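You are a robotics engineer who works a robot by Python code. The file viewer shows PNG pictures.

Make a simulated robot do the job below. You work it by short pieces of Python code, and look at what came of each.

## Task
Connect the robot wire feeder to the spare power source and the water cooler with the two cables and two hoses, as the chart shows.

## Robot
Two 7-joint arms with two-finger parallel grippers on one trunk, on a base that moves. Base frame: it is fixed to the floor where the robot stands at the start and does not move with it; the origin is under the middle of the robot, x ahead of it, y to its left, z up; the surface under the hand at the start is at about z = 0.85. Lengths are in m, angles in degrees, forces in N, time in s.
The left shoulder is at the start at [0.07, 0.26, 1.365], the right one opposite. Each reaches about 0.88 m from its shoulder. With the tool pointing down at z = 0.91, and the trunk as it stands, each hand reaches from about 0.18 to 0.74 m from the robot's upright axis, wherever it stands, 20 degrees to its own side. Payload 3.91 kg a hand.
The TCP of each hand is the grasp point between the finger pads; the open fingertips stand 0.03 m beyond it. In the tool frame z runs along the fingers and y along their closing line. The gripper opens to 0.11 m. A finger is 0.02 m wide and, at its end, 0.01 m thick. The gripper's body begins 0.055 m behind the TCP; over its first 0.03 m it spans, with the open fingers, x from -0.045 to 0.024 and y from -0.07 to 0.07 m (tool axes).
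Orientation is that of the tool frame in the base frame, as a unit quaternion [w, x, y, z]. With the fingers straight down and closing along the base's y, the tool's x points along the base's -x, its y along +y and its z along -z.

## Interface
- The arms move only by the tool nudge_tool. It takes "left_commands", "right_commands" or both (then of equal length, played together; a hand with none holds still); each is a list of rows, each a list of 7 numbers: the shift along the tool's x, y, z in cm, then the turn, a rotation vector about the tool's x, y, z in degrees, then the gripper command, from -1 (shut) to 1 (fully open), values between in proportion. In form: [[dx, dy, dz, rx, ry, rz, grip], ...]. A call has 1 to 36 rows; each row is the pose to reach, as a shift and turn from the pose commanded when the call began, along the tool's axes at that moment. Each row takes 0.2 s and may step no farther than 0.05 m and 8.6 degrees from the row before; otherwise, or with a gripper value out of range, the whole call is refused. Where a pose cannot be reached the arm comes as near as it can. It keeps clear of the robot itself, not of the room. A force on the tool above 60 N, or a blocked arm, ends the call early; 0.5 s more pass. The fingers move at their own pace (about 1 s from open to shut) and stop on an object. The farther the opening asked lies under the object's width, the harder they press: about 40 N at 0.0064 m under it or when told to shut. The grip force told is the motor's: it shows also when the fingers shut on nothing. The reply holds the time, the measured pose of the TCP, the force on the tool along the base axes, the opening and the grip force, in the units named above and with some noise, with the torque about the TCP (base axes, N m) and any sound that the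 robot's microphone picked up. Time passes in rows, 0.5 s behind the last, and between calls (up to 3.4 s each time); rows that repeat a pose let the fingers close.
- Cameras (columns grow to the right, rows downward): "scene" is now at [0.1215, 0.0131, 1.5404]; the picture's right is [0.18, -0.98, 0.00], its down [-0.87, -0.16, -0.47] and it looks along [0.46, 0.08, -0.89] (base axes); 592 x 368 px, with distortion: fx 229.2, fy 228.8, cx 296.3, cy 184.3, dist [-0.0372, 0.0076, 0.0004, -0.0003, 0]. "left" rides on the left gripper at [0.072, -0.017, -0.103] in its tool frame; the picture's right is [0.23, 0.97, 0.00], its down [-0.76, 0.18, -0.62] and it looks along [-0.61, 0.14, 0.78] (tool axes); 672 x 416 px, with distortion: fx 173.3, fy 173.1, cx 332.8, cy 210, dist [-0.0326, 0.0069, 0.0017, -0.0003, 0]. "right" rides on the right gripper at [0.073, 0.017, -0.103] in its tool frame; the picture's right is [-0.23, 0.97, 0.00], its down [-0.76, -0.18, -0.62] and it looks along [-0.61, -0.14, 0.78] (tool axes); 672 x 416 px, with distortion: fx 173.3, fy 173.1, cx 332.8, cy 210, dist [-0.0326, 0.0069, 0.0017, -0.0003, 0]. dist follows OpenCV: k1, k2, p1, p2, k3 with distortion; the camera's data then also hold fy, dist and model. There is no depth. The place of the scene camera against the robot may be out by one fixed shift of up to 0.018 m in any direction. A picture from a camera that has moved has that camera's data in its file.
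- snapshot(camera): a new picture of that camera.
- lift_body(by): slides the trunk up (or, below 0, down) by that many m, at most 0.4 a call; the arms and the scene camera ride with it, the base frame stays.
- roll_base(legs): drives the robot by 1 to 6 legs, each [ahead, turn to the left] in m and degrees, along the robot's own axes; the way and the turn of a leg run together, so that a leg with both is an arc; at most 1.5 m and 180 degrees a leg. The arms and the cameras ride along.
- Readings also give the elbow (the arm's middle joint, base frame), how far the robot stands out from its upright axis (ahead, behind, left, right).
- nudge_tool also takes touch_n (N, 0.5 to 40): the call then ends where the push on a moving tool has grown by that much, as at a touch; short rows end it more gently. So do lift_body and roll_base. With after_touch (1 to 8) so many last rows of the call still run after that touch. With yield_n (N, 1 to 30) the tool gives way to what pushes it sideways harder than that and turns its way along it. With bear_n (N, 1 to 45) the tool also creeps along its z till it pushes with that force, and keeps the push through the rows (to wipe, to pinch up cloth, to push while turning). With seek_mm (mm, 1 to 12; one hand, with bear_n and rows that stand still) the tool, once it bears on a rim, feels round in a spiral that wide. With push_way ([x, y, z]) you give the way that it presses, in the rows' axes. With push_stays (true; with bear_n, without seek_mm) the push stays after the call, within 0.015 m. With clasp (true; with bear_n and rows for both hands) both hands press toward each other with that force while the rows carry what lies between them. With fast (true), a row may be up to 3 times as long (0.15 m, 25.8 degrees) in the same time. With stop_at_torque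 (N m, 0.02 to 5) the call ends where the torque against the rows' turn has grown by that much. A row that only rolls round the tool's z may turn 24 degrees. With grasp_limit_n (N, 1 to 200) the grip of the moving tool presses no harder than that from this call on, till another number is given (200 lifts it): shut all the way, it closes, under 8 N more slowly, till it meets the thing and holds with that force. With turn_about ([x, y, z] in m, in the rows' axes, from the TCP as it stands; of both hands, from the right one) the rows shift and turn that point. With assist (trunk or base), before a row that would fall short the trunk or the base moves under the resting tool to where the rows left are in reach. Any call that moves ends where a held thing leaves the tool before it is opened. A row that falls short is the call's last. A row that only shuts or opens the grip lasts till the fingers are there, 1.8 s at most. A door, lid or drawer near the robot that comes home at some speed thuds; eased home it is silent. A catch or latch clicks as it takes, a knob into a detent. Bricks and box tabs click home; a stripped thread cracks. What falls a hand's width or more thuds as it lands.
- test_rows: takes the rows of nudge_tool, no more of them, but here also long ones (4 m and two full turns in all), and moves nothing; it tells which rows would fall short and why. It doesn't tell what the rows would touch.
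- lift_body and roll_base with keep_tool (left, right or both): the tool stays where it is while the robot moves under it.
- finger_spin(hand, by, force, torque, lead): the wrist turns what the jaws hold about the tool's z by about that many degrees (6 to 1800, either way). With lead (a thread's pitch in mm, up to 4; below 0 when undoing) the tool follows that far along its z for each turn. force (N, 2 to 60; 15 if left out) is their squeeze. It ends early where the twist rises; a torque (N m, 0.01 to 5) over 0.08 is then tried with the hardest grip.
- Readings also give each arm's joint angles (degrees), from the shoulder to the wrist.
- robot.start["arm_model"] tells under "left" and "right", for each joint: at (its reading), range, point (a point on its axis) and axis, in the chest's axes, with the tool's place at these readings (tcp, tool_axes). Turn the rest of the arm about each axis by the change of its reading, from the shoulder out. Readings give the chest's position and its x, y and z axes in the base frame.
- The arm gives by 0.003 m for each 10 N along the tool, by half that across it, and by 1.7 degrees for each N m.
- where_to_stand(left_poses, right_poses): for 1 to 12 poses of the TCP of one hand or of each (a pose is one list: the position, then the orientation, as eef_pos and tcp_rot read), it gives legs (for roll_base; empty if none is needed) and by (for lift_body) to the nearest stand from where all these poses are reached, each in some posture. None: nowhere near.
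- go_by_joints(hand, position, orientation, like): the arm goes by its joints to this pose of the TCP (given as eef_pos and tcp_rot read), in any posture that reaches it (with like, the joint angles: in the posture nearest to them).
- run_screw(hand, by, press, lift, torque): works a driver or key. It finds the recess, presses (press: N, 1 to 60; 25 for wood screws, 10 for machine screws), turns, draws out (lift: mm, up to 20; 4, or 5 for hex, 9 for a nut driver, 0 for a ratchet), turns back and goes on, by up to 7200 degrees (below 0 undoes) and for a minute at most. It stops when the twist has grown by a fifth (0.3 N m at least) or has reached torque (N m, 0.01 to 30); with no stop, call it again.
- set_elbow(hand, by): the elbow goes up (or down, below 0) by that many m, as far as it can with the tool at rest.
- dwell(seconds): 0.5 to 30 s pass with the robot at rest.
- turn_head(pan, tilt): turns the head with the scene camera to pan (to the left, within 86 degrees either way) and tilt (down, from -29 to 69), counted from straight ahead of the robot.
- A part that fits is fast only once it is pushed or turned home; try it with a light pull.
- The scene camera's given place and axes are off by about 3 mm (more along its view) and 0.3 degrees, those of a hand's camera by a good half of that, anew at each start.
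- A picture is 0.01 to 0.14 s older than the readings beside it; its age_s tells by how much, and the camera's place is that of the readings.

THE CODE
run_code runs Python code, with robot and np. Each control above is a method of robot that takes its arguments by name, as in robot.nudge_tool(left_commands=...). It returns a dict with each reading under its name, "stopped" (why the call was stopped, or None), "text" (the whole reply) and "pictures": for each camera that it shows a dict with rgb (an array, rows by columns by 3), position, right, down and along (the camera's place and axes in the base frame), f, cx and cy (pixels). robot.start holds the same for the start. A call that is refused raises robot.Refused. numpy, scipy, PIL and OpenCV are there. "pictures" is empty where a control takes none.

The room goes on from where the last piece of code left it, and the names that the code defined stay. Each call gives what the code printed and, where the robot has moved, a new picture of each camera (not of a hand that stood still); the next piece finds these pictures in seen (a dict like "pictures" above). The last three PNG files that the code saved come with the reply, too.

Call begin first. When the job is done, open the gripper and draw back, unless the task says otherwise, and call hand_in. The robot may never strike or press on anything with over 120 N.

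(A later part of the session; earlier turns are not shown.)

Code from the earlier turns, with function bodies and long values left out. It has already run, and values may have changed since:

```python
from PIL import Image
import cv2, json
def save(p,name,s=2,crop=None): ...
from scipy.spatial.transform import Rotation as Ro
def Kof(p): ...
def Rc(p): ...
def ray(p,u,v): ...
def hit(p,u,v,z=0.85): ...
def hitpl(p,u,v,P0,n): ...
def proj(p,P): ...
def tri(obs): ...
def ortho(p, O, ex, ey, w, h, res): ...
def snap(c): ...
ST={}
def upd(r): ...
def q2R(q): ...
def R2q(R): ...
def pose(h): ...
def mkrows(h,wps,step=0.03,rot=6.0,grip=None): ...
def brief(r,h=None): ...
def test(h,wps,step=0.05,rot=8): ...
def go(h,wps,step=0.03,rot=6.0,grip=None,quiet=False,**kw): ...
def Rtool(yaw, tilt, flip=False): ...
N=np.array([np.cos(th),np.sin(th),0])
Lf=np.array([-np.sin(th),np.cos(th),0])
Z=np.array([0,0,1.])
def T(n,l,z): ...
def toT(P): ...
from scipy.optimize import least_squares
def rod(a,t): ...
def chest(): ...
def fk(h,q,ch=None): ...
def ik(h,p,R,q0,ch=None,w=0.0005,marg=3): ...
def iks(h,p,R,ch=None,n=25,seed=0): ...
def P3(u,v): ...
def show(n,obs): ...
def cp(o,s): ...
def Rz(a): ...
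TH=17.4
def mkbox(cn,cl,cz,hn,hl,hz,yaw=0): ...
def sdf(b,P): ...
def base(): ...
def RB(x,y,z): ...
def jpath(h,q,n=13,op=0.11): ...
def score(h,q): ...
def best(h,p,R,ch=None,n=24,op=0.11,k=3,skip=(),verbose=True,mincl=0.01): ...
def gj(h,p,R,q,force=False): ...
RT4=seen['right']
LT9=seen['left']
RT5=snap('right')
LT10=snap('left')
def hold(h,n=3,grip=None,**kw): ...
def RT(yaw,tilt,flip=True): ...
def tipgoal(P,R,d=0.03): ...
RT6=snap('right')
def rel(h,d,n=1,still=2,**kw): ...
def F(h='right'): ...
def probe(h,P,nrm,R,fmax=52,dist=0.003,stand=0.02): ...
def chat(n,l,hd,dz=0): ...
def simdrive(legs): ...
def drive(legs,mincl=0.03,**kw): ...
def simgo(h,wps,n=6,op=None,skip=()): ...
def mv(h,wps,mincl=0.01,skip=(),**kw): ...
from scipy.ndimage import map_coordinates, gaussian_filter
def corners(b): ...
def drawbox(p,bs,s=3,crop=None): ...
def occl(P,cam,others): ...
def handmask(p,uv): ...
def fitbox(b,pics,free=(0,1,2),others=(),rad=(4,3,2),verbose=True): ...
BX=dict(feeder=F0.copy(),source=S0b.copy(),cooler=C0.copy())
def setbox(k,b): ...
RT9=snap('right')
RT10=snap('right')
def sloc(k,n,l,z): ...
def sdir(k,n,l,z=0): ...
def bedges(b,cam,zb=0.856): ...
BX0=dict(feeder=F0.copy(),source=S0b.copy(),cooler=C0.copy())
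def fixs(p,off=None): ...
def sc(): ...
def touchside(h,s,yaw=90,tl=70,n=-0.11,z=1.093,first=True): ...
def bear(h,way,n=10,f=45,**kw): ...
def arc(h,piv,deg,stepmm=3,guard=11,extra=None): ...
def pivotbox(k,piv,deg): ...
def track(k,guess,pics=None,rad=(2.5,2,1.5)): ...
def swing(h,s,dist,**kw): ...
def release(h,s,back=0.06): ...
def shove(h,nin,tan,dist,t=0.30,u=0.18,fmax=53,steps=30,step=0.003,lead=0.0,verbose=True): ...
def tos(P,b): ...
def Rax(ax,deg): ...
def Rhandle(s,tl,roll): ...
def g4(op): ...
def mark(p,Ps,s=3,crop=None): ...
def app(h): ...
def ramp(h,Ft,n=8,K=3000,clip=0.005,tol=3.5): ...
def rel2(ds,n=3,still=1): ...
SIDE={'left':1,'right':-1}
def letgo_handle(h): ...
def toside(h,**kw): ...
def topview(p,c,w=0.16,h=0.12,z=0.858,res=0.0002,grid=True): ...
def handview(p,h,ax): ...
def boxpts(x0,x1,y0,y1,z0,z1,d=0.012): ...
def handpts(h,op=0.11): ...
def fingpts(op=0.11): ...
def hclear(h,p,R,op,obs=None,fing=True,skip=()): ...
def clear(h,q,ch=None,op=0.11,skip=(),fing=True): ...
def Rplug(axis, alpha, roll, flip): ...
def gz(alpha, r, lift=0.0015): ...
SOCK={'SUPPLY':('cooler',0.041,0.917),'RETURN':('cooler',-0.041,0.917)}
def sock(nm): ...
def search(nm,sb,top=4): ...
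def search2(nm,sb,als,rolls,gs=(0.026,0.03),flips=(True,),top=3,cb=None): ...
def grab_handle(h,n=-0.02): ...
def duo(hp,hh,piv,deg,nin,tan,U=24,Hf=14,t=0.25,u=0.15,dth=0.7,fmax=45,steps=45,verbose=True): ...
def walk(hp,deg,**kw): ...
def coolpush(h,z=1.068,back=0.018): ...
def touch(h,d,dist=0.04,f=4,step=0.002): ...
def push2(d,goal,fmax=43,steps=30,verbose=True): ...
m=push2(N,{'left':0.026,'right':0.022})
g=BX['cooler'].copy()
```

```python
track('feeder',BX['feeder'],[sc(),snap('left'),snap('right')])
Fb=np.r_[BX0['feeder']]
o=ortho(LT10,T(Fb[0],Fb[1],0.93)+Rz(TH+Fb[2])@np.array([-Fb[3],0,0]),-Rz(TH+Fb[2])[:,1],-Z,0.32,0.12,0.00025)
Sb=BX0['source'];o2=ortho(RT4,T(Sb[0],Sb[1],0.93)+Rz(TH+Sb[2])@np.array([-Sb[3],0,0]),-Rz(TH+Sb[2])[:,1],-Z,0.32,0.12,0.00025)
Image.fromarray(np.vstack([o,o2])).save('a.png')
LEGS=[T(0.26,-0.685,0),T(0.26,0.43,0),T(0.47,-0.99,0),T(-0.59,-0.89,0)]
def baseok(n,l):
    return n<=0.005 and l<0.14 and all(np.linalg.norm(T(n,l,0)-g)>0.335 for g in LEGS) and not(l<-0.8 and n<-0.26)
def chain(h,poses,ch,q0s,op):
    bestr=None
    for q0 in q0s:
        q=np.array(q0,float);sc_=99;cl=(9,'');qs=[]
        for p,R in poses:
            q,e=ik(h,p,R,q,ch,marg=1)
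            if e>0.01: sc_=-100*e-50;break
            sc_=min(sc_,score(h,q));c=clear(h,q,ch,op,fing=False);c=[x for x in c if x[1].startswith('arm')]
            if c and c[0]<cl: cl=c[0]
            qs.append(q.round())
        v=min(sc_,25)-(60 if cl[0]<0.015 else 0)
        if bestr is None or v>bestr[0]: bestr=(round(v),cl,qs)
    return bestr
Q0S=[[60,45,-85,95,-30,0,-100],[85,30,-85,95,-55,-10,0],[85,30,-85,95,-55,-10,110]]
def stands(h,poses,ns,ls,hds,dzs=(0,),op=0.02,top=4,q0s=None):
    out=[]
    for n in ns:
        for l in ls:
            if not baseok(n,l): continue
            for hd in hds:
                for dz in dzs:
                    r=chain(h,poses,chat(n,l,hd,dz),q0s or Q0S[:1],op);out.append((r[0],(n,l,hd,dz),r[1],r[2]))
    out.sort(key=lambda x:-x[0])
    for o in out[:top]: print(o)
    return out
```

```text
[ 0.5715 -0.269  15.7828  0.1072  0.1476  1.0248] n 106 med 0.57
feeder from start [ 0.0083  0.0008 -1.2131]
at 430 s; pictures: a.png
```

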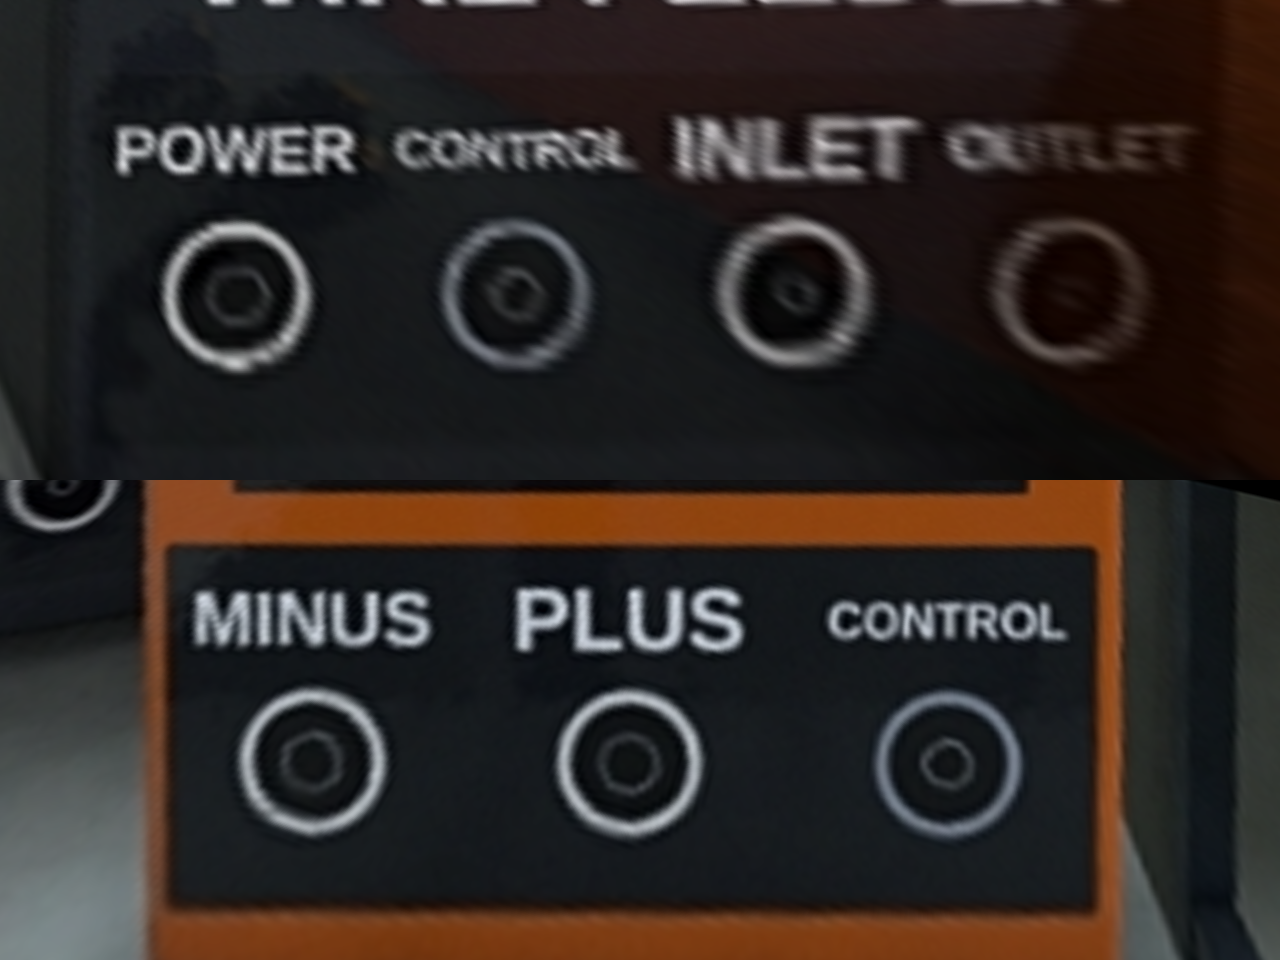

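```python
SOCK.update({'POWER':('feeder',0.102,0.917),'FCTRL':('feeder',0.0325,0.917),'INLET':('feeder',-0.037,0.917),'OUTLET':('feeder',-0.106,0.917),
 'PLUS':('source',0.0,0.918),'SCTRL':('source',-0.0795,0.918)})
PLUG={'black':dict(r=0.012,L=0.050,pr=0.0065,pl=0.020),'grey':dict(r=0.008,L=0.036,pr=0.0045,pl=0.014),'red':dict(r=0.008,L=0.036,pr=0.0035,pl=0.016)}
PLUG['blue']=PLUG['red']
def tdir(yaw): return N*np.cos(np.radians(yaw))+Lf*np.sin(np.radians(yaw))
def plugpose(shoulder,ax,al,roll,flip,g,z): # shoulder: centre of the body's front face
    R=Rplug(ax,al,roll,flip);return np.array(shoulder)-ax*g-R[:,2]*z,R
al=40;zg=gz(al,0.012);print(zg)
pk=plugpose(T(0.3595,-0.364,0.862),tdir(-97),al,0,True,0.030,zg)
print(hclear('left',*pk,0.038))
S,ax=sock('POWER');ins=plugpose(S,ax,al,0,True,0.03,zg);print(hclear('left',*ins,0.024))
mid=(T(0.30,-0.27,0.95),RT(-40,al))
o=stands('left',[pk,mid,ins],(-0.3,-0.2),(-0.5,-0.35,-0.2),(0,-20),(0,),top=6)
```

```text
0.02468421977378387
[(0.001, 'fing-table'), (0.003, 'wrist-feeder'), (0.022, 'hand-feeder')]
[(0.019, 'fing-feeder'), (0.055, 'hand-feeder'), (0.057, 'fing-table')]
(-35, (-0.3, -0.5, -20, 0), (0.006, 'arm-feeder'), [array([  67.,   47., -112.,   57.,  -25.,   40., -142.]), array([  63.,   73., -106.,  109.,   -8.,  -21.,  -96.]), array([ 60.,  60., -91.,  93., -39., -51., -39.])])
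(-37, (-0.2, -0.5, 0, 0), (0.006, 'arm-feeder'), [array([  70.,   28., -113.,   62.,  -31.,   32., -143.]), array([  65.,   54., -104.,  113.,  -17.,  -29.,  -97.]), array([ 56.,  40., -81.,  96., -48., -61., -46.])])
(-40, (-0.3, -0.35, -20, 0), (0.006, 'arm-feeder'), [array([  67.,   34., -107.,   57.,  -28.,   30., -134.]), array([ 62.,  55., -98., 110., -20., -39., -84.]), array([ 53.,  39., -70.,  87., -61., -65., -30.])])
(-41, (-0.2, -0.5, -20, 0), (0.006, 'arm-feeder'), [array([  58.,   60.,  -99.,   84.,  -28.,   21., -144.]), array([  46.,   79., -101.,  125.,    4.,  -32., -106.]), array([ 47.,  66., -81., 112., -44., -64., -32.])])
(-50, (-0.3, -0.2, -20, 0), (0.006, 'arm-feeder'), [array([  68.,   14., -112.,   40.,  -24.,   31., -124.]), array([ 67.,  32., -98.,  99., -31., -45., -69.]), array([ 51.,  18., -59.,  71., -56., -77., -43.])])
(-52, (-0.2, -0.35, 0, 0), (0.006, 'arm-feeder'), [array([  69.,   13., -110.,   59.,  -31.,   24., -135.]), array([ 63.,  33., -99., 111., -28., -45., -84.]), array([ 43.,  18., -60.,  89., -53., -80., -56.])])
at 430 s; pictures: none, as the robot has not moved
```

```python
al=32;zg=gz(al,0.012)
pk=plugpose(T(0.3595,-0.364,0.862),tdir(-97),al,0,True,0.030,zg)
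print(hclear('left',*pk,0.038))
ins=plugpose(S,ax,al,0,True,0.03,zg);print(hclear('left',*ins,0.024))
mid=(T(0.30,-0.27,0.95),RT(-40,al))
o=stands('left',[pk,mid,ins],(-0.3,-0.24,-0.18),(-0.535,),(0,-10,-20),(0,),top=6)
```

```text
[(0.001, 'fing-table'), (0.018, 'wrist-feeder'), (0.027, 'hand-feeder')]
[(0.018, 'fing-feeder'), (0.041, 'hand-feeder'), (0.057, 'fing-table')]
(25, (-0.3, -0.535, -20, 0), (0.018, 'arm-feeder'), [array([  70.,   49., -113.,   59.,  -32.,   34., -145.]), array([  69.,   75., -107.,  107.,  -21.,  -17.,  -92.]), array([ 68.,  62., -98.,  89., -43., -37., -37.])])
(25, (-0.24, -0.535, 0, 0), (0.018, 'arm-feeder'), [array([  75.,   23., -122.,   52.,  -31.,   37., -142.]), array([  77.,   50., -112.,  104.,  -27.,  -19.,  -89.]), array([  72.,   37., -100.,   83.,  -48.,  -38.,  -38.])])
(25, (-0.24, -0.535, -10, 0), (0.018, 'arm-feeder'), [array([  71.,   41., -111.,   66.,  -36.,   27., -145.]), array([  68.,   66., -104.,  111.,  -26.,  -23.,  -92.]), array([ 67.,  53., -94.,  93., -49., -43., -36.])])
(25, (-0.24, -0.535, -20, 0), (0.018, 'arm-feeder'), [array([  64.,   58., -103.,   77.,  -35.,   21., -146.]), array([  59.,   80., -102.,  117.,  -18.,  -25.,  -94.]), array([ 62.,  67., -93., 102., -45., -45., -33.])])
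(25, (-0.18, -0.535, 0, 0), (0.018, 'arm-feeder'), [array([  71.,   33., -110.,   71.,  -39.,   21., -145.]), array([  68.,   56., -103.,  115.,  -30.,  -28.,  -91.]), array([ 66.,  43., -93.,  96., -54., -47., -34.])])
(23, (-0.18, -0.535, -10, 0), (0.018, 'arm-feeder'), [array([  66.,   49., -103.,   82.,  -38.,   15., -145.]), array([  60.,   71., -100.,  121.,  -23.,  -31.,  -94.]), array([ 62.,  57., -92., 106., -53., -50., -29.])])
at 430 s; pictures: none, as the robot has not moved
```

```python
r=mv('left',[(pose('left')[0]+Z*0.09-N*0.02,None),(T(0.52,-0.38,1.22),RT(-40,45))])
r=mv('right',[(pose('right')[0]+Z*0.09-N*0.02,None),(T(0.52,-0.76,1.23),RT(25,50))])
r=drive([[-0.15,0]])
p,R=pk
r=mv('left',[(T(0.33,-0.30,1.12),R),(p+Z*0.055,R)],grip=g4(0.036))
PA=snap('left')
Image.fromarray(np.hstack([topview(PA,(0.35,-0.35),z=0.862),cv2.resize(PA['rgb'][60:260,200:466],(800,600),interpolation=cv2.INTER_CUBIC)])).save('a.png')
```

```text
sim ((0.036, 'fing-cooler'), 9, np.float64(0.0), array([ 84.,  43., -72., 113., -64., -20., -67.]))
left [ 0.5212 -0.3813  1.218 ] F [ 0.5426 -0.2748 -0.7   ] J [86.6, 43.4, -75.8, 113.7, -61.5, -19.3, -65.7]
sim ((0.036, 'fing-cooler'), 13, np.float64(0.0), array([ 86.,  49., -75., 118., -62., -29., -56.]))
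right [ 0.521  -0.7619  1.2291] F [-1.0739 -0.0827 -0.6   ] J [88.4, 48.8, -76.3, 118.1, -62.4, -27.5, -55.3]
sim ((0.094, 'left', 'fing-source', array([-0.1 , -0.53,  0.  ]), -1), array([-0.227, -0.532,  0.   ]), -0.8999999999999986)
base [-0.2241 -0.5353  0.    ] -0.6 None
sim ((0.027, 'hand-feeder'), 15, np.float64(0.0), array([  72.,   32.,  -97.,   64.,  -55.,   23., -153.]))
left [ 0.3665 -0.3218  0.9352] F [-0.1196 -0.3817  0.9   ] J [71.8, 31.5, -95.2, 62.9, -56.0, 22.2, -153.7]
at 442 s; pictures: scene, right, left, a.png
```

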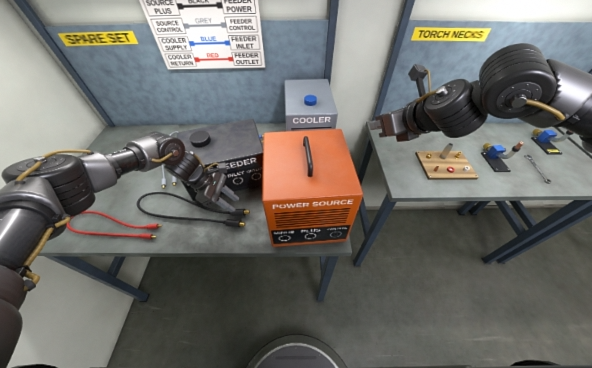

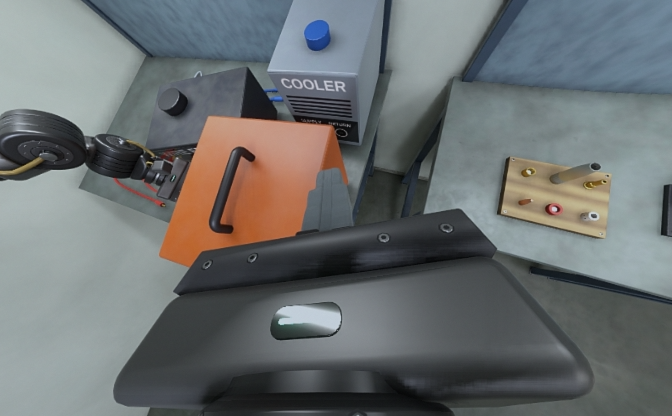

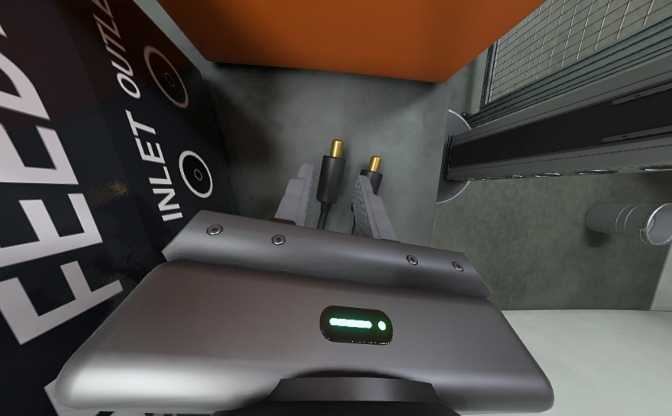

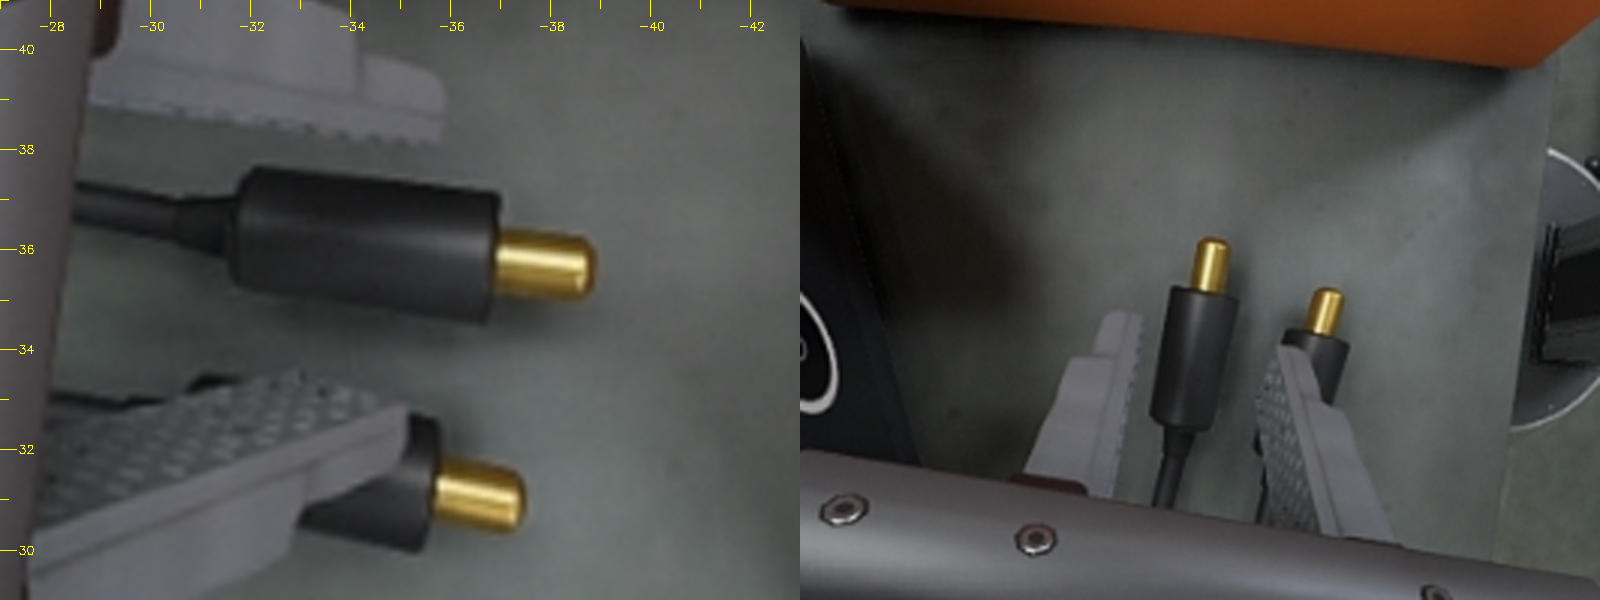

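```python
def lowest(h):
    p,R=pose(h);return (fingpts(ST[h+'_opening'])@R.T+p)[:,2].min()
def settle(h,p,R,n=2,tol=0.0006):
    for i in range(n):
        pp,RR=pose(h);e=np.linalg.norm(pp-p);a=np.degrees(np.linalg.norm(Ro.from_matrix(RR.T@R).as_rotvec()))
        if e<tol and a<0.4: break
        rows=mkrows(h,[(p,R)],0.004,2);r=upd(robot.nudge_tool(**{h+'_commands':rows+[rows[-1]]}))
    return pose(h)[0]-p
def descend_grip(h,p,R,up=0.001):
    go(h,[(p+Z*0.014,R)],step=0.006,quiet=True,touch_n=5);print('err',settle(h,p+Z*0.014,R))
    r=touch(h,-Z,0.022,f=2.5,step=0.0015);print('lowest',round(lowest(h),4))
    rel(h,Z*up,n=1,still=1)
    r=hold(h,7,grip=-1);print('grip',ST[h+'_opening'],ST[h+'_gripper_force'],F(h),'lowest',round(lowest(h),4))
pk=plugpose(T(0.358,-0.368,0.862),tdir(-97),al,0,True,0.031,zg)
descend_grip('left',*pk)
PB=snap('left');PBpose=pose('left');save(PB,'a.png',6,(270,110,400,240))
```

```text
err [0.0001 0.0002 0.0004]
left touch [ 0.3618 -0.3416  0.8554] went 0.0157
lowest 0.8501
grip 0.0241 40.3 [0.9072 0.5541 0.1   ] lowest 0.8512
at 449 s; pictures: scene, left, a.png
```

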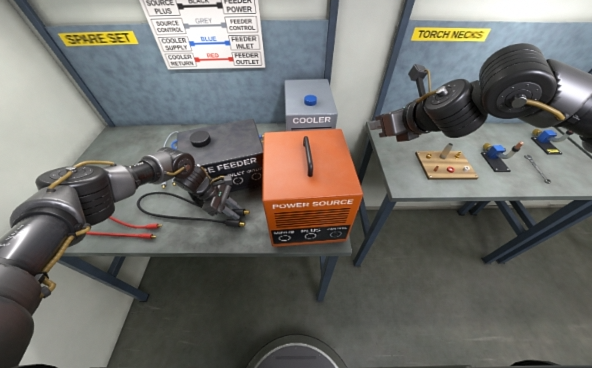

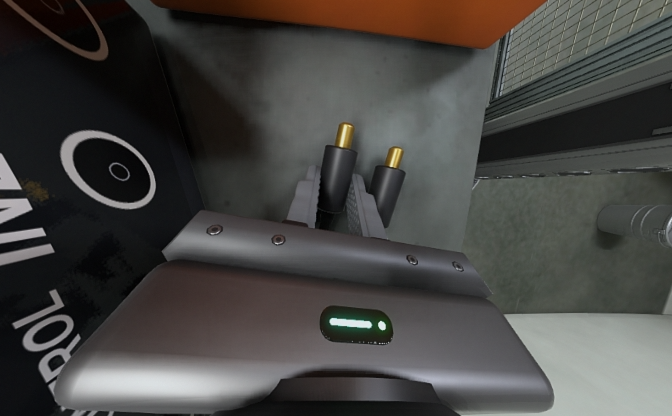

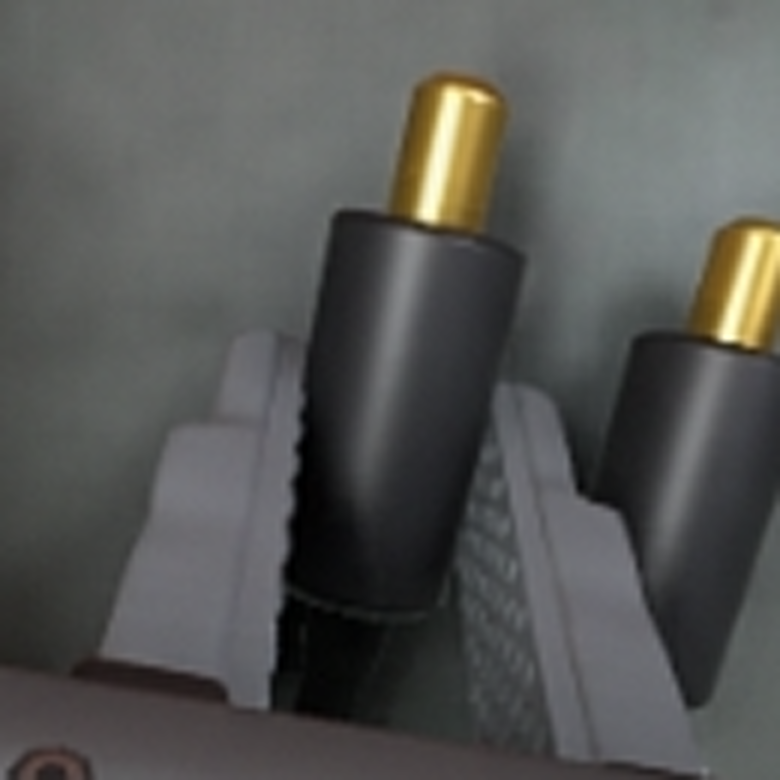

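```python
def gold(p,near,rad=25):
    im=p['rgb'].astype(float);hsv=cv2.cvtColor(p['rgb'],cv2.COLOR_RGB2HSV)
    m=(hsv[...,0]>=17)&(hsv[...,0]<=36)&(hsv[...,1]>70)&(hsv[...,2]>45)
    yy,xx=np.mgrid[:m.shape[0],:m.shape[1]];m&=(xx-near[0])**2+(yy-near[1])**2<rad**2
    m=cv2.morphologyEx(m.astype(np.uint8),cv2.MORPH_CLOSE,np.ones((3,3)))
    n,lab,st,cen=cv2.connectedComponentsWithStats(m)
    if n<2: return None
    k=1+np.argmin([np.linalg.norm(cen[i]-near)+(50 if st[i,4]<4 else 0) for i in range(1,n)]);return cen[k],st[k,4]
HELD={}
def sethold(h,col,shoulder,ax):
    p,R=pose(h);s=R.T@(shoulder-p);a=R.T@ax;s[1]=0;a[1]=0;a/=np.linalg.norm(a)
    HELD[h]=dict(col=col,s=s,a=a);print('held',s,a,'alpha',round(np.degrees(np.arctan2(a[2],abs(a[0]))),1))
def plugw(h):
    p,R=pose(h);return p+R@HELD[h]['s'],R@HELD[h]['a']
def holdpose(h,shoulder,ax,roll=0):
    a=HELD[h]['a'];al=np.degrees(np.arctan2(a[2],abs(a[0])));R=Rplug(ax,al,roll,a[0]>0)
    return np.array(shoulder)-R@HELD[h]['s'],R
def cylpts(s,a,col):
    d=PLUG[col];u=np.cross(a,Z);u/=np.linalg.norm(u);v=np.cross(a,u);t=np.linspace(0,2*np.pi,20,endpoint=False)[:,None];c=np.cos(t)*u+np.sin(t)*v
    return np.vstack([s+c*d['r'],s-a*d['L']+c*d['r'],s+a*d['pl']+c*d['pr']])
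def ringpts(S,ax,r=0.0175):
    u=np.cross(ax,Z);t=np.linspace(0,2*np.pi,24,endpoint=False)[:,None];return np.vstack([S,S+r*(np.cos(t)*u+np.sin(t)*Z)])
def zoom(p,Ps,c,half=60,s=6):
    u,v=proj(p,c)[0];H,W=p['rgb'].shape[:2];x0=int(np.clip(u-half,0,W-2*half));y0=int(np.clip(v-half,0,H-2*half))
    im=cv2.resize(p['rgb'][y0:y0+2*half,x0:x0+2*half],None,fx=s,fy=s,interpolation=cv2.INTER_CUBIC).copy()
    im=(255*(im/255.)**0.7).astype(np.uint8)
    if Ps is not None:
        for u,v in proj(p,Ps): cv2.circle(im,(int(round((u-x0+.5)*s)),int(round((v-y0+.5)*s))),1,(0,255,0),-1)
    return im
def findring(p,S,ax,srch=0.008):
    res=0.0004;ex=-np.cross(Z,ax);o=ortho(p,S,ex,-Z,0.07,0.07,res).astype(np.float32).min(2);W=o.shape[0]
    ang=np.linspace(0,2*np.pi,72,endpoint=False);bestv=None;k=int(srch/res)
    def val(cx,cy):
        f=lambda r:map_coordinates(o,[cy+r/res*np.sin(ang),cx+r/res*np.cos(ang)],order=1)
        return np.clip(f(0.0175)-np.maximum(f(0.0135),f(0.0215)),0,None)
    g=[(np.sqrt(val(W/2+i,W/2+j)).mean(),i,j) for i in range(-k,k+1) for j in range(-k,k+1)];_,i0,j0=max(g)
    g=[(np.sqrt(val(W/2+i0+i,W/2+j0+j)).mean(),i0+i,j0+j) for i in np.arange(-1,1.01,.25) for j in np.arange(-1,1.01,.25)];v,i,j=max(g)
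    return S+ex*i*res-Z*j*res,round(float(v),1)
s0,a0=T(0.358,-0.368,0.862),tdir(-97);sethold('left','black',s0,a0)
print('pin px',gold(PB,proj(PB,plugw('left')[0]+a0*0.01)[0]),proj(PB,plugw('left')[0]+a0*0.0105))
S,ax=sock('POWER')
pre=holdpose('left',S-ax*0.05,ax)
r=mv('left',[(pose('left')[0]+Z*0.07-N*0.02,None),(T(0.32,-0.28,0.96),RT(-40,al)),pre],step=0.02,rot=5,mincl=-0.001)
PC=snap('left');Sr,v=findring(PC,S,ax);print('ring',toT(Sr),v,toT(S))
s,a_=plugw('left');print('pin px',gold(PC,proj(PC,s+a_*0.01)[0]))
Image.fromarray(zoom(PC,np.vstack([cylpts(s,a_,'black'),ringpts(Sr,ax)]),s+a_*0.02,70)).save('a.png')
```

```text
held [0.0255 0.     0.0392] [0.8522 0.     0.5232] alpha 31.6
pin px (array([344.5891, 135.1856]), np.int32(404)) [[341.8274 136.7968]]
sim ((0.013, 'fing-table'), 16, np.float64(0.0), array([ 56.,  43., -76.,  97., -62., -53., -37.]))
left [ 0.3516 -0.2245  0.9357] F [-1.7717  0.0312 -0.3   ] J [55.3, 43.1, -74.9, 97.2, -61.5, -53.1, -38.7]
ring [ 0.4403 -0.1989  0.9086] 3.7 [ 0.4406 -0.2     0.917 ]
pin px (array([344.985 , 135.8529]), np.int32(401))
at 456 s; pictures: scene, left, a.png
```

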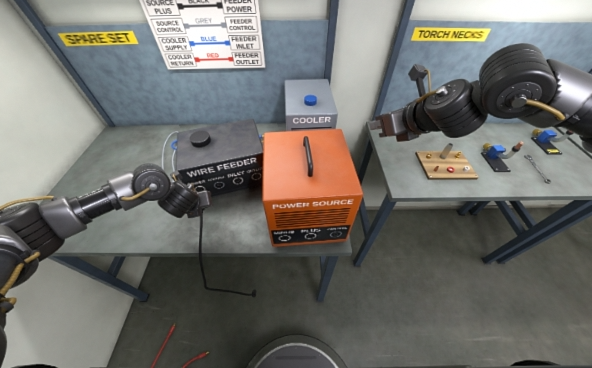

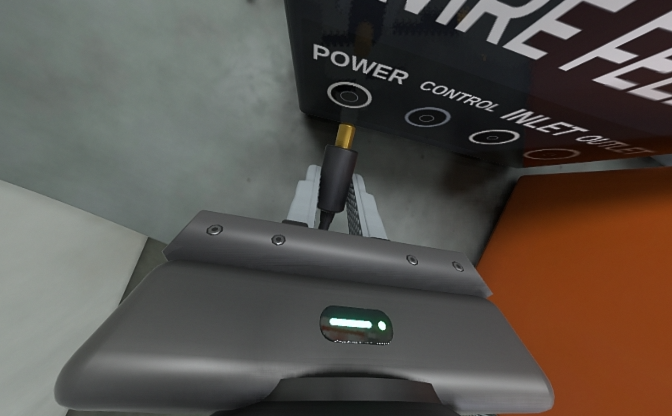

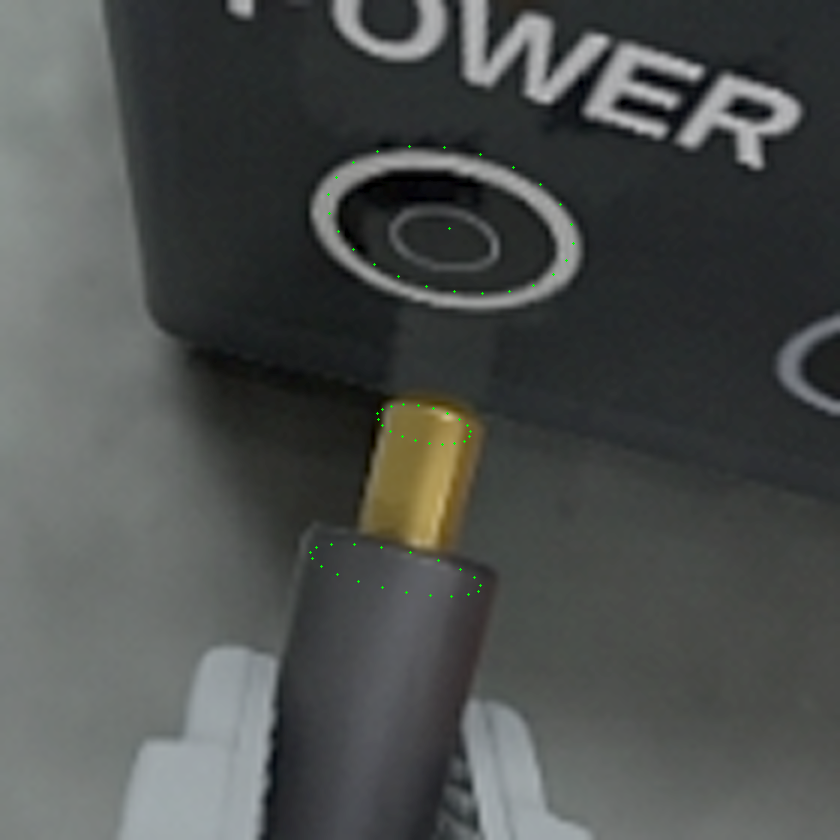

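```python
print(r['text'].split('\n')[-3:])
robot.turn_head(pan=20,tilt=69);A20=sc();save(A20,'a.png',3)
robot.turn_head(pan=0,tilt=50)
def ringpx(p,S,ax,srch=0.016):
    Sr,v=findring(p,S,ax,srch)
    Sr,v=findring(p,Sr,ax,0.002);return proj(p,Sr)[0],v
def findring(p,S,ax,srch=0.008):
    res=0.0005;ex=-np.cross(Z,ax);o=ortho(p,S,ex,-Z,0.1,0.1,res).astype(np.float32).min(2);W=o.shape[0]
    ang=np.linspace(0,2*np.pi,48,endpoint=False);k=int(srch/res)
    def val(cx,cy,rr=0.0175):
        f=lambda r:map_coordinates(o,[cy+r/res*np.sin(ang),cx+r/res*np.cos(ang)],order=1)
        return np.sqrt(np.clip(f(rr)-np.maximum(f(rr-0.004),f(rr+0.004)),0,None)).mean()
    _,i0,j0=max((val(W/2+i,W/2+j),i,j) for i in range(-k,k+1,2) for j in range(-k,k+1,2))
    from scipy.optimize import minimize
    s=minimize(lambda x:-val(W/2+x[0],W/2+x[1],x[2]*res),[i0,j0,0.0175/res],method='Nelder-Mead',options=dict(initial_simplex=np.array([i0,j0,35.])+np.vstack([np.zeros(3),np.eye(3)*1.5])))
    findring.r=s.x[2]*res
    return S+ex*s.x[0]*res-Z*s.x[1]*res,round(-s.fun,1)
OB=[]
for nm,p in[('POWER',PC),('FCTRL',PC),('INLET',PC),('INLET',PA),('OUTLET',PA),('INLET',PB)]:
    S_,ax_=sock(nm);uv,v=ringpx(p,S_-ax_*0.004,ax_);print(nm,uv,v,round(findring.r,4),toT(hitpl(p,*uv,S_-ax_*0.004,ax_)));OB.append((nm,p,uv))
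def fitsock(k,OB,x0):
    names=sorted({o[0] for o in OB})
    def P(x,nm): b=BX[k];return T(x[0],x[1],x[3])+Rz(TH+x[2])@np.array([-b[3],SOCK[nm][1],0])
    s=least_squares(lambda x:np.concatenate([proj(p,P(x,nm))[0]-uv for nm,p,uv in OB]),x0,x_scale=[.01,.01,3,.01]);print(s.x,s.fun.round(1));return s.x
for nm,l in zip(['POWER','FCTRL','INLET','OUTLET'],[0.104,0.0347,-0.0347,-0.104]): SOCK[nm]=('feeder',l,0.917)
x=fitsock('feeder',OB,np.r_[BX['feeder'][:3],0.917])
```

```text
['head pan, tilt: [0.0, 50.0]', 'heard: thud, thud', 'stops so far: 3, the hardest at 80 N']
POWER [348.4652  96.3802] 10.4 0.0168 [ 0.4362 -0.199   0.9128]
FCTRL [425.792  118.0392] 8.4 0.0167 [ 0.4555 -0.2673  0.9136]
INLET [491.8716 137.4613] 10.6 0.0166 [ 0.4746 -0.3349  0.9144]
INLET [197.6064 174.478 ] 12.2 0.0172 [ 0.475  -0.3364  0.9092]
OUTLET [168.8067  79.109 ] 7.0 0.0173 [ 0.495  -0.407   0.9099]
INLET [118.9542 171.1956] 12.3 0.0167 [ 0.4751 -0.3366  0.9109]
[ 0.5671 -0.2744 15.1471  0.9142] [ 3.6  0.8  1.4  1.6 -0.5  2.4 -1.   0.3  1.6  3.2 -1.7  1.3]
at 462 s; pictures: scene, a.png
```

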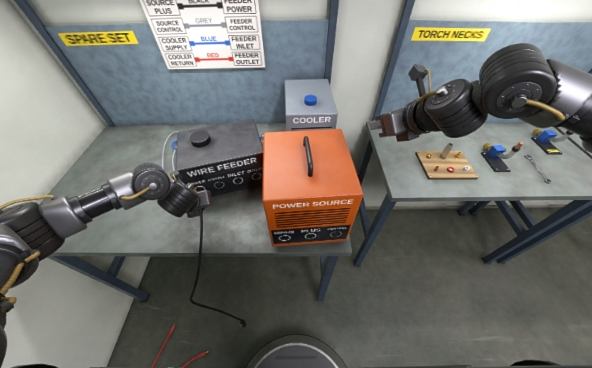

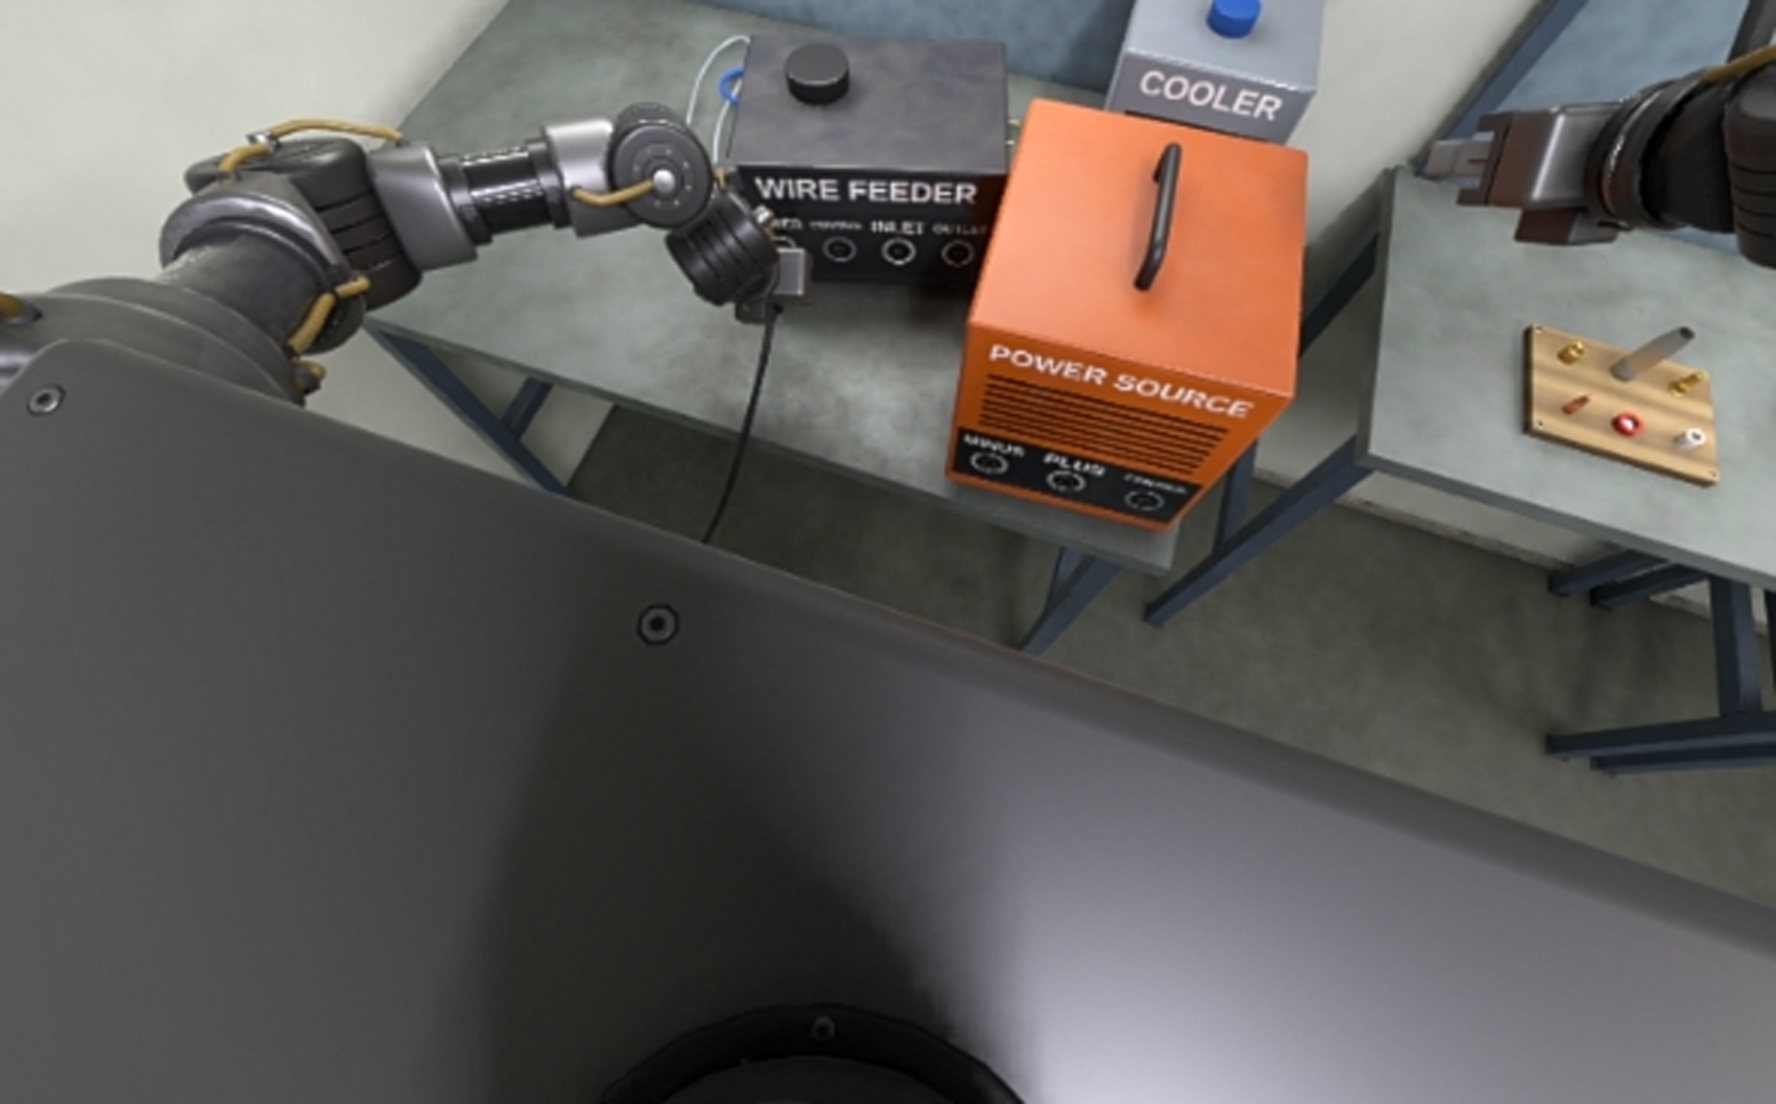

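```python
def upd(r):
    for k,v in r.items():
        if k!='pictures': ST[k]=v
    for l in r['text'].split('\n'):
        if l.startswith('heard'): print('  >>',l)
    return r
RCAM={h:None for h in SIDE}
for h in SIDE:
    p0=robot.start['pictures'][h];Rt=q2R(robot.start[h+'_tcp_rot']);RCAM[h]=Rt.T@Rc(p0);print(h,Rt.T@(np.array(p0['position'])-np.array(robot.start[h+'_eef_pos'])))
CAL={h:np.zeros(6) for h in SIDE}
def fixh(p,h,c=None):
    c=CAL[h] if c is None else c;q=dict(p);R=Rc(p);Rt=R@RCAM[h].T
    q['position']=np.array(p['position'])+Rt@c[:3];R2=R@Ro.from_rotvec(c[3:]).as_matrix();q['right'],q['down'],q['along']=R2.T;return q
def collect(k,b,p,names):
    out=[]
    for nm in names:
        l=SOCK[nm][1] if nm in SOCK else 0.0795
        S=T(b[0],b[1],0.916)+Rz(TH+b[2])@np.array([-b[3],l,0]);ax=Rz(TH+b[2])[:,0]
        Sr,v=findring(p,S,ax,0.012)
        if v>4.5 and abs(findring.r-0.017)<0.0016: out.append((nm,proj(p,Sr)[0]))
        else: print('skip',nm,v,findring.r)
    return out
F4=['POWER','FCTRL','INLET','OUTLET'];S3=['MINUS','PLUS','SCTRL'];f1=np.r_[x[:3],BX['feeder'][3:]]
GRP=[('feeder',BX0['feeder'],[('left',LT9,F4),('right',RT4,F4[:3])]),('feeder',BX0['feeder'],[('left',LT10,F4),('right',RT5,F4[:2]),('right',RT6,F4[:2])]),
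 ('source',BX0['source'],[('left',LT9,S3),('right',RT4,S3)]),('source',BX0['source'],[('right',RT5,S3[1:]),('right',RT6,['MINUS','SCTRL'])]),
 ('source',BX0['source'],[('right',RT9,S3[1:]),('right',RT10,S3)]),
 ('feeder',f1,[('left',PC,F4[:3]),('left',PA,F4[2:]),('left',PB,F4[2:3])])]
GO=[(k,b,[(h,p,collect(k,b,p,nms)) for h,p,nms in v]) for k,b,v in GRP]
IDX=dict(POWER=1.5,FCTRL=.5,INLET=-.5,OUTLET=-1.5,MINUS=1,PLUS=0,SCTRL=-1)
pinB=gold(PB,(344,135))[0]
def bund(x):
    cal={'left':x[:6],'right':x[6:12]};zf,zs,df,ds=x[12:16];res=[]
    for i,(k,b,v) in enumerate(GO):
        n,l,yw=x[17+3*i:20+3*i]
        for h,p,ob in v:
            q=fixh(p,h,cal[h])
            for nm,uv in ob:
                P=T(n,l,zf if k=='feeder' else zs)+Rz(TH+yw)@np.array([-b[3],IDX[nm]*(df if k=='feeder' else ds),0]);res+=list((proj(q,P)[0]-uv)/0.4)
    P=PBpose[0]+PBpose[1]@(HELD['left']['s']+HELD['left']['a']*x[16]);res+=list((proj(fixh(PB,'left',cal['left']),P)[0]-pinB)/0.4)
    return np.r_[res,x[:3]/.002,x[3:6]/.003,x[6:9]/.002,x[9:12]/.003]
x0=np.r_[np.zeros(12),0.916,0.917,0.0693,0.0795,0.01,np.concatenate([b[:3] for k,b,v in GO])]
s=least_squares(bund,x0,loss='soft_l1',x_scale='jac');X=s.x
print('L',X[:6],'R',X[6:12],'z,sp',X[12:17]);print(X[17:].reshape(-1,3));print(np.abs(s.fun[:-12]*0.4).mean(),np.abs(s.fun[:-12]*0.4).max())
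cov=np.linalg.inv(s.jac.T@s.jac);print('sd',np.sqrt(np.diag(cov))[:17])
```

```text
left [ 0.0731 -0.0179 -0.1036]
right [ 0.0719  0.0152 -0.1032]
L [-0.0006 -0.0012 -0.0036  0.002   0.0014 -0.0011] R [-0.0009  0.003  -0.003  -0.0036 -0.0004  0.0027] z,sp [0.9169 0.9179 0.0709 0.0801 0.011 ]
[[ 0.5648 -0.2734 17.3251]
 [ 0.564  -0.2733 17.4639]
 [ 0.4603 -0.5901 -0.8423]
 [ 0.4595 -0.59   -0.9849]
 [ 0.4582 -0.5913 -0.1702]
 [ 0.5659 -0.2704 16.3507]]
0.17885300756979514 1.4180391000394934
sd [0.001  0.0005 0.0013 0.0022 0.0016 0.0022 0.0014 0.0013 0.0012 0.0025 0.0022 0.0025 0.0012 0.0013 0.0003 0.0004 0.0008]
at 462 s; pictures: none, as the robot has not moved
```

```python
CAL={'left':X[:6].copy(),'right':X[6:12].copy()}
def snap(c):
    p=robot.snapshot(camera=c)['pictures'][c];return fixh(p,c) if c in CAL else p
for nm in F4: SOCK[nm]=('feeder',IDX[nm]*X[14],0.917)
SOCK['PLUS']=('source',0,0.9175);SOCK['SCTRL']=('source',-X[15],0.9175)
setbox('feeder',np.r_[X[-3:],BX['feeder'][3:]])
S,ax=sock('POWER');h='left'
tgt=holdpose(h,S-ax*0.028,ax);go(h,[tgt],step=0.006,quiet=True);print(settle(h,*tgt))
def relpos(h,S,ax):
    s,a=plugw(h);tip=s+a*PLUG[HELD[h]['col']]['pl'];u=np.cross(Z,ax)
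    return np.array([(tip-S)@ax,(tip-S)@u,(tip-S)[2]]).round(4)
def fax(h,ax): f=app(h);return np.array([f@ax,f@np.cross(Z,ax),f[2]]).round(1)
PD=snap('left');Sr,v=findring(PD,S,ax);print('ring-S',toT(Sr-S),v,'tip',relpos(h,S,ax))
s,a_=plugw(h);im1=zoom(PD,np.vstack([cylpts(s,a_,'black'),ringpts(S,ax)]),s+a_*0.02,60)
r=touch(h,ax,0.032,f=5,step=0.0015);print('tip',relpos(h,S,ax),fax(h,ax))
PE=snap('left');s,a_=plugw(h);im2=zoom(PE,np.vstack([cylpts(s,a_,'black'),ringpts(S,ax)]),s+a_*0.02,60)
Image.fromarray(np.hstack([im1,im2])).save('a.png')
```

```text
[-0.0002 -0.0006 -0.0005]
ring-S [ 0.0003 -0.0009 -0.0049] 8.4 tip [-0.0084 -0.0002 -0.0003]
left touch [ 0.391  -0.2113  0.9109] went 0.0109
tip [ 0.0024 -0.0004 -0.0006] [1.6 0.  1.2]
at 471 s; pictures: scene, left, a.png
```

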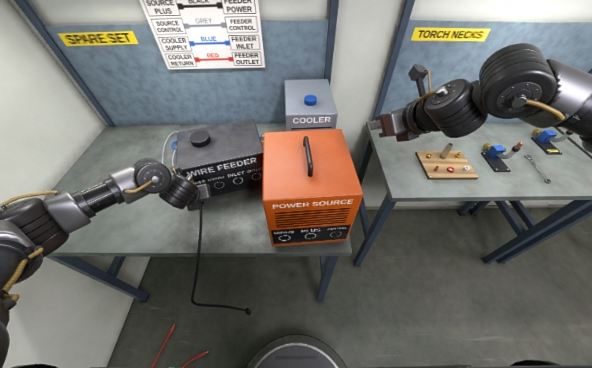

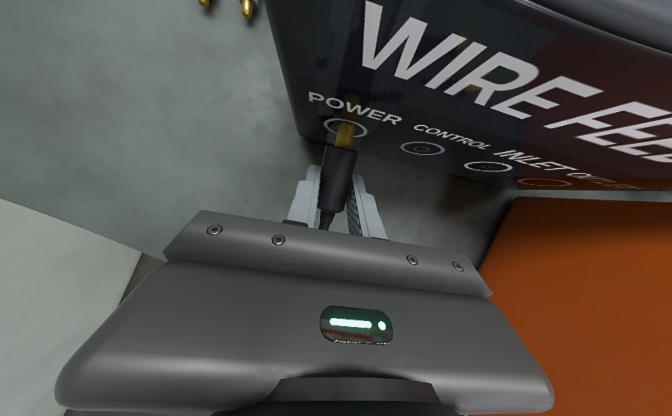

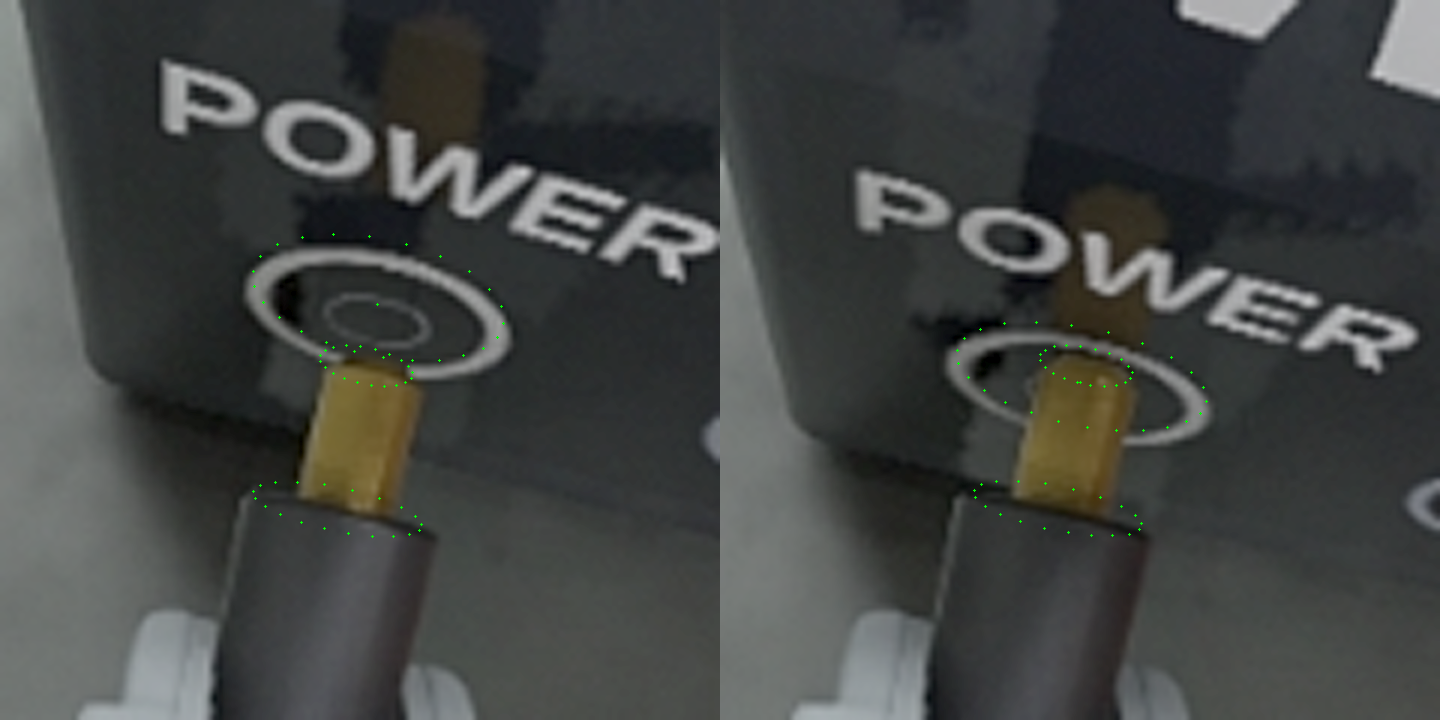

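```python
print(gold(PD,(345,135)),gold(PE,(345,135)))
def pushin(h,S,ax,fmax=20,steps=14,d=0.002,give=True,goal=None):
    pl=PLUG[HELD[h]['col']]['pl'];u=np.cross(Z,ax);f0=F0_.get(h,np.zeros(3))
    for i in range(steps):
        f=app(h)-f0
        if f@ax>fmax: break
        lat=f-ax*(f@ax);dd=ax*d
        if give and np.linalg.norm(lat)>2.5: dd=dd-lat/np.linalg.norm(lat)*min(0.0008,np.linalg.norm(lat)/6000)
        r=rel(h,dd,n=2,still=2);print(i,relpos(h,S,ax),fax(h,ax),ST[h+'_ft_torque'],r['stopped'] or '')
        if r['stopped']: break
F0_={'left':np.zeros(3)}
pushin(h,S,ax,fmax=14,steps=8)
PE=snap('left');s,a_=plugw(h);Image.fromarray(zoom(PE,np.vstack([cylpts(s,a_,'black'),ringpts(S,ax)]),s+a_*0.02,60)).save('a.png')
```

```text
(array([344.6466, 135.6702]), np.int32(382)) (array([344.608 , 134.8807]), np.int32(352))
0 [ 0.0025 -0.0002 -0.0002] [ 6.4 -0.2  1. ] [0.09, -0.06, -0.01] 
1 [ 0.0025 -0.0002 -0.0003] [10.5  0.3  0.2] [-0.03, -0.02, -0.03] 
2 [ 0.0034 -0.0007 -0.0003] [15.6 -0.7  2.5] [-0.05, 0.15, 0.01]
at 477 s; pictures: scene, a.png
```

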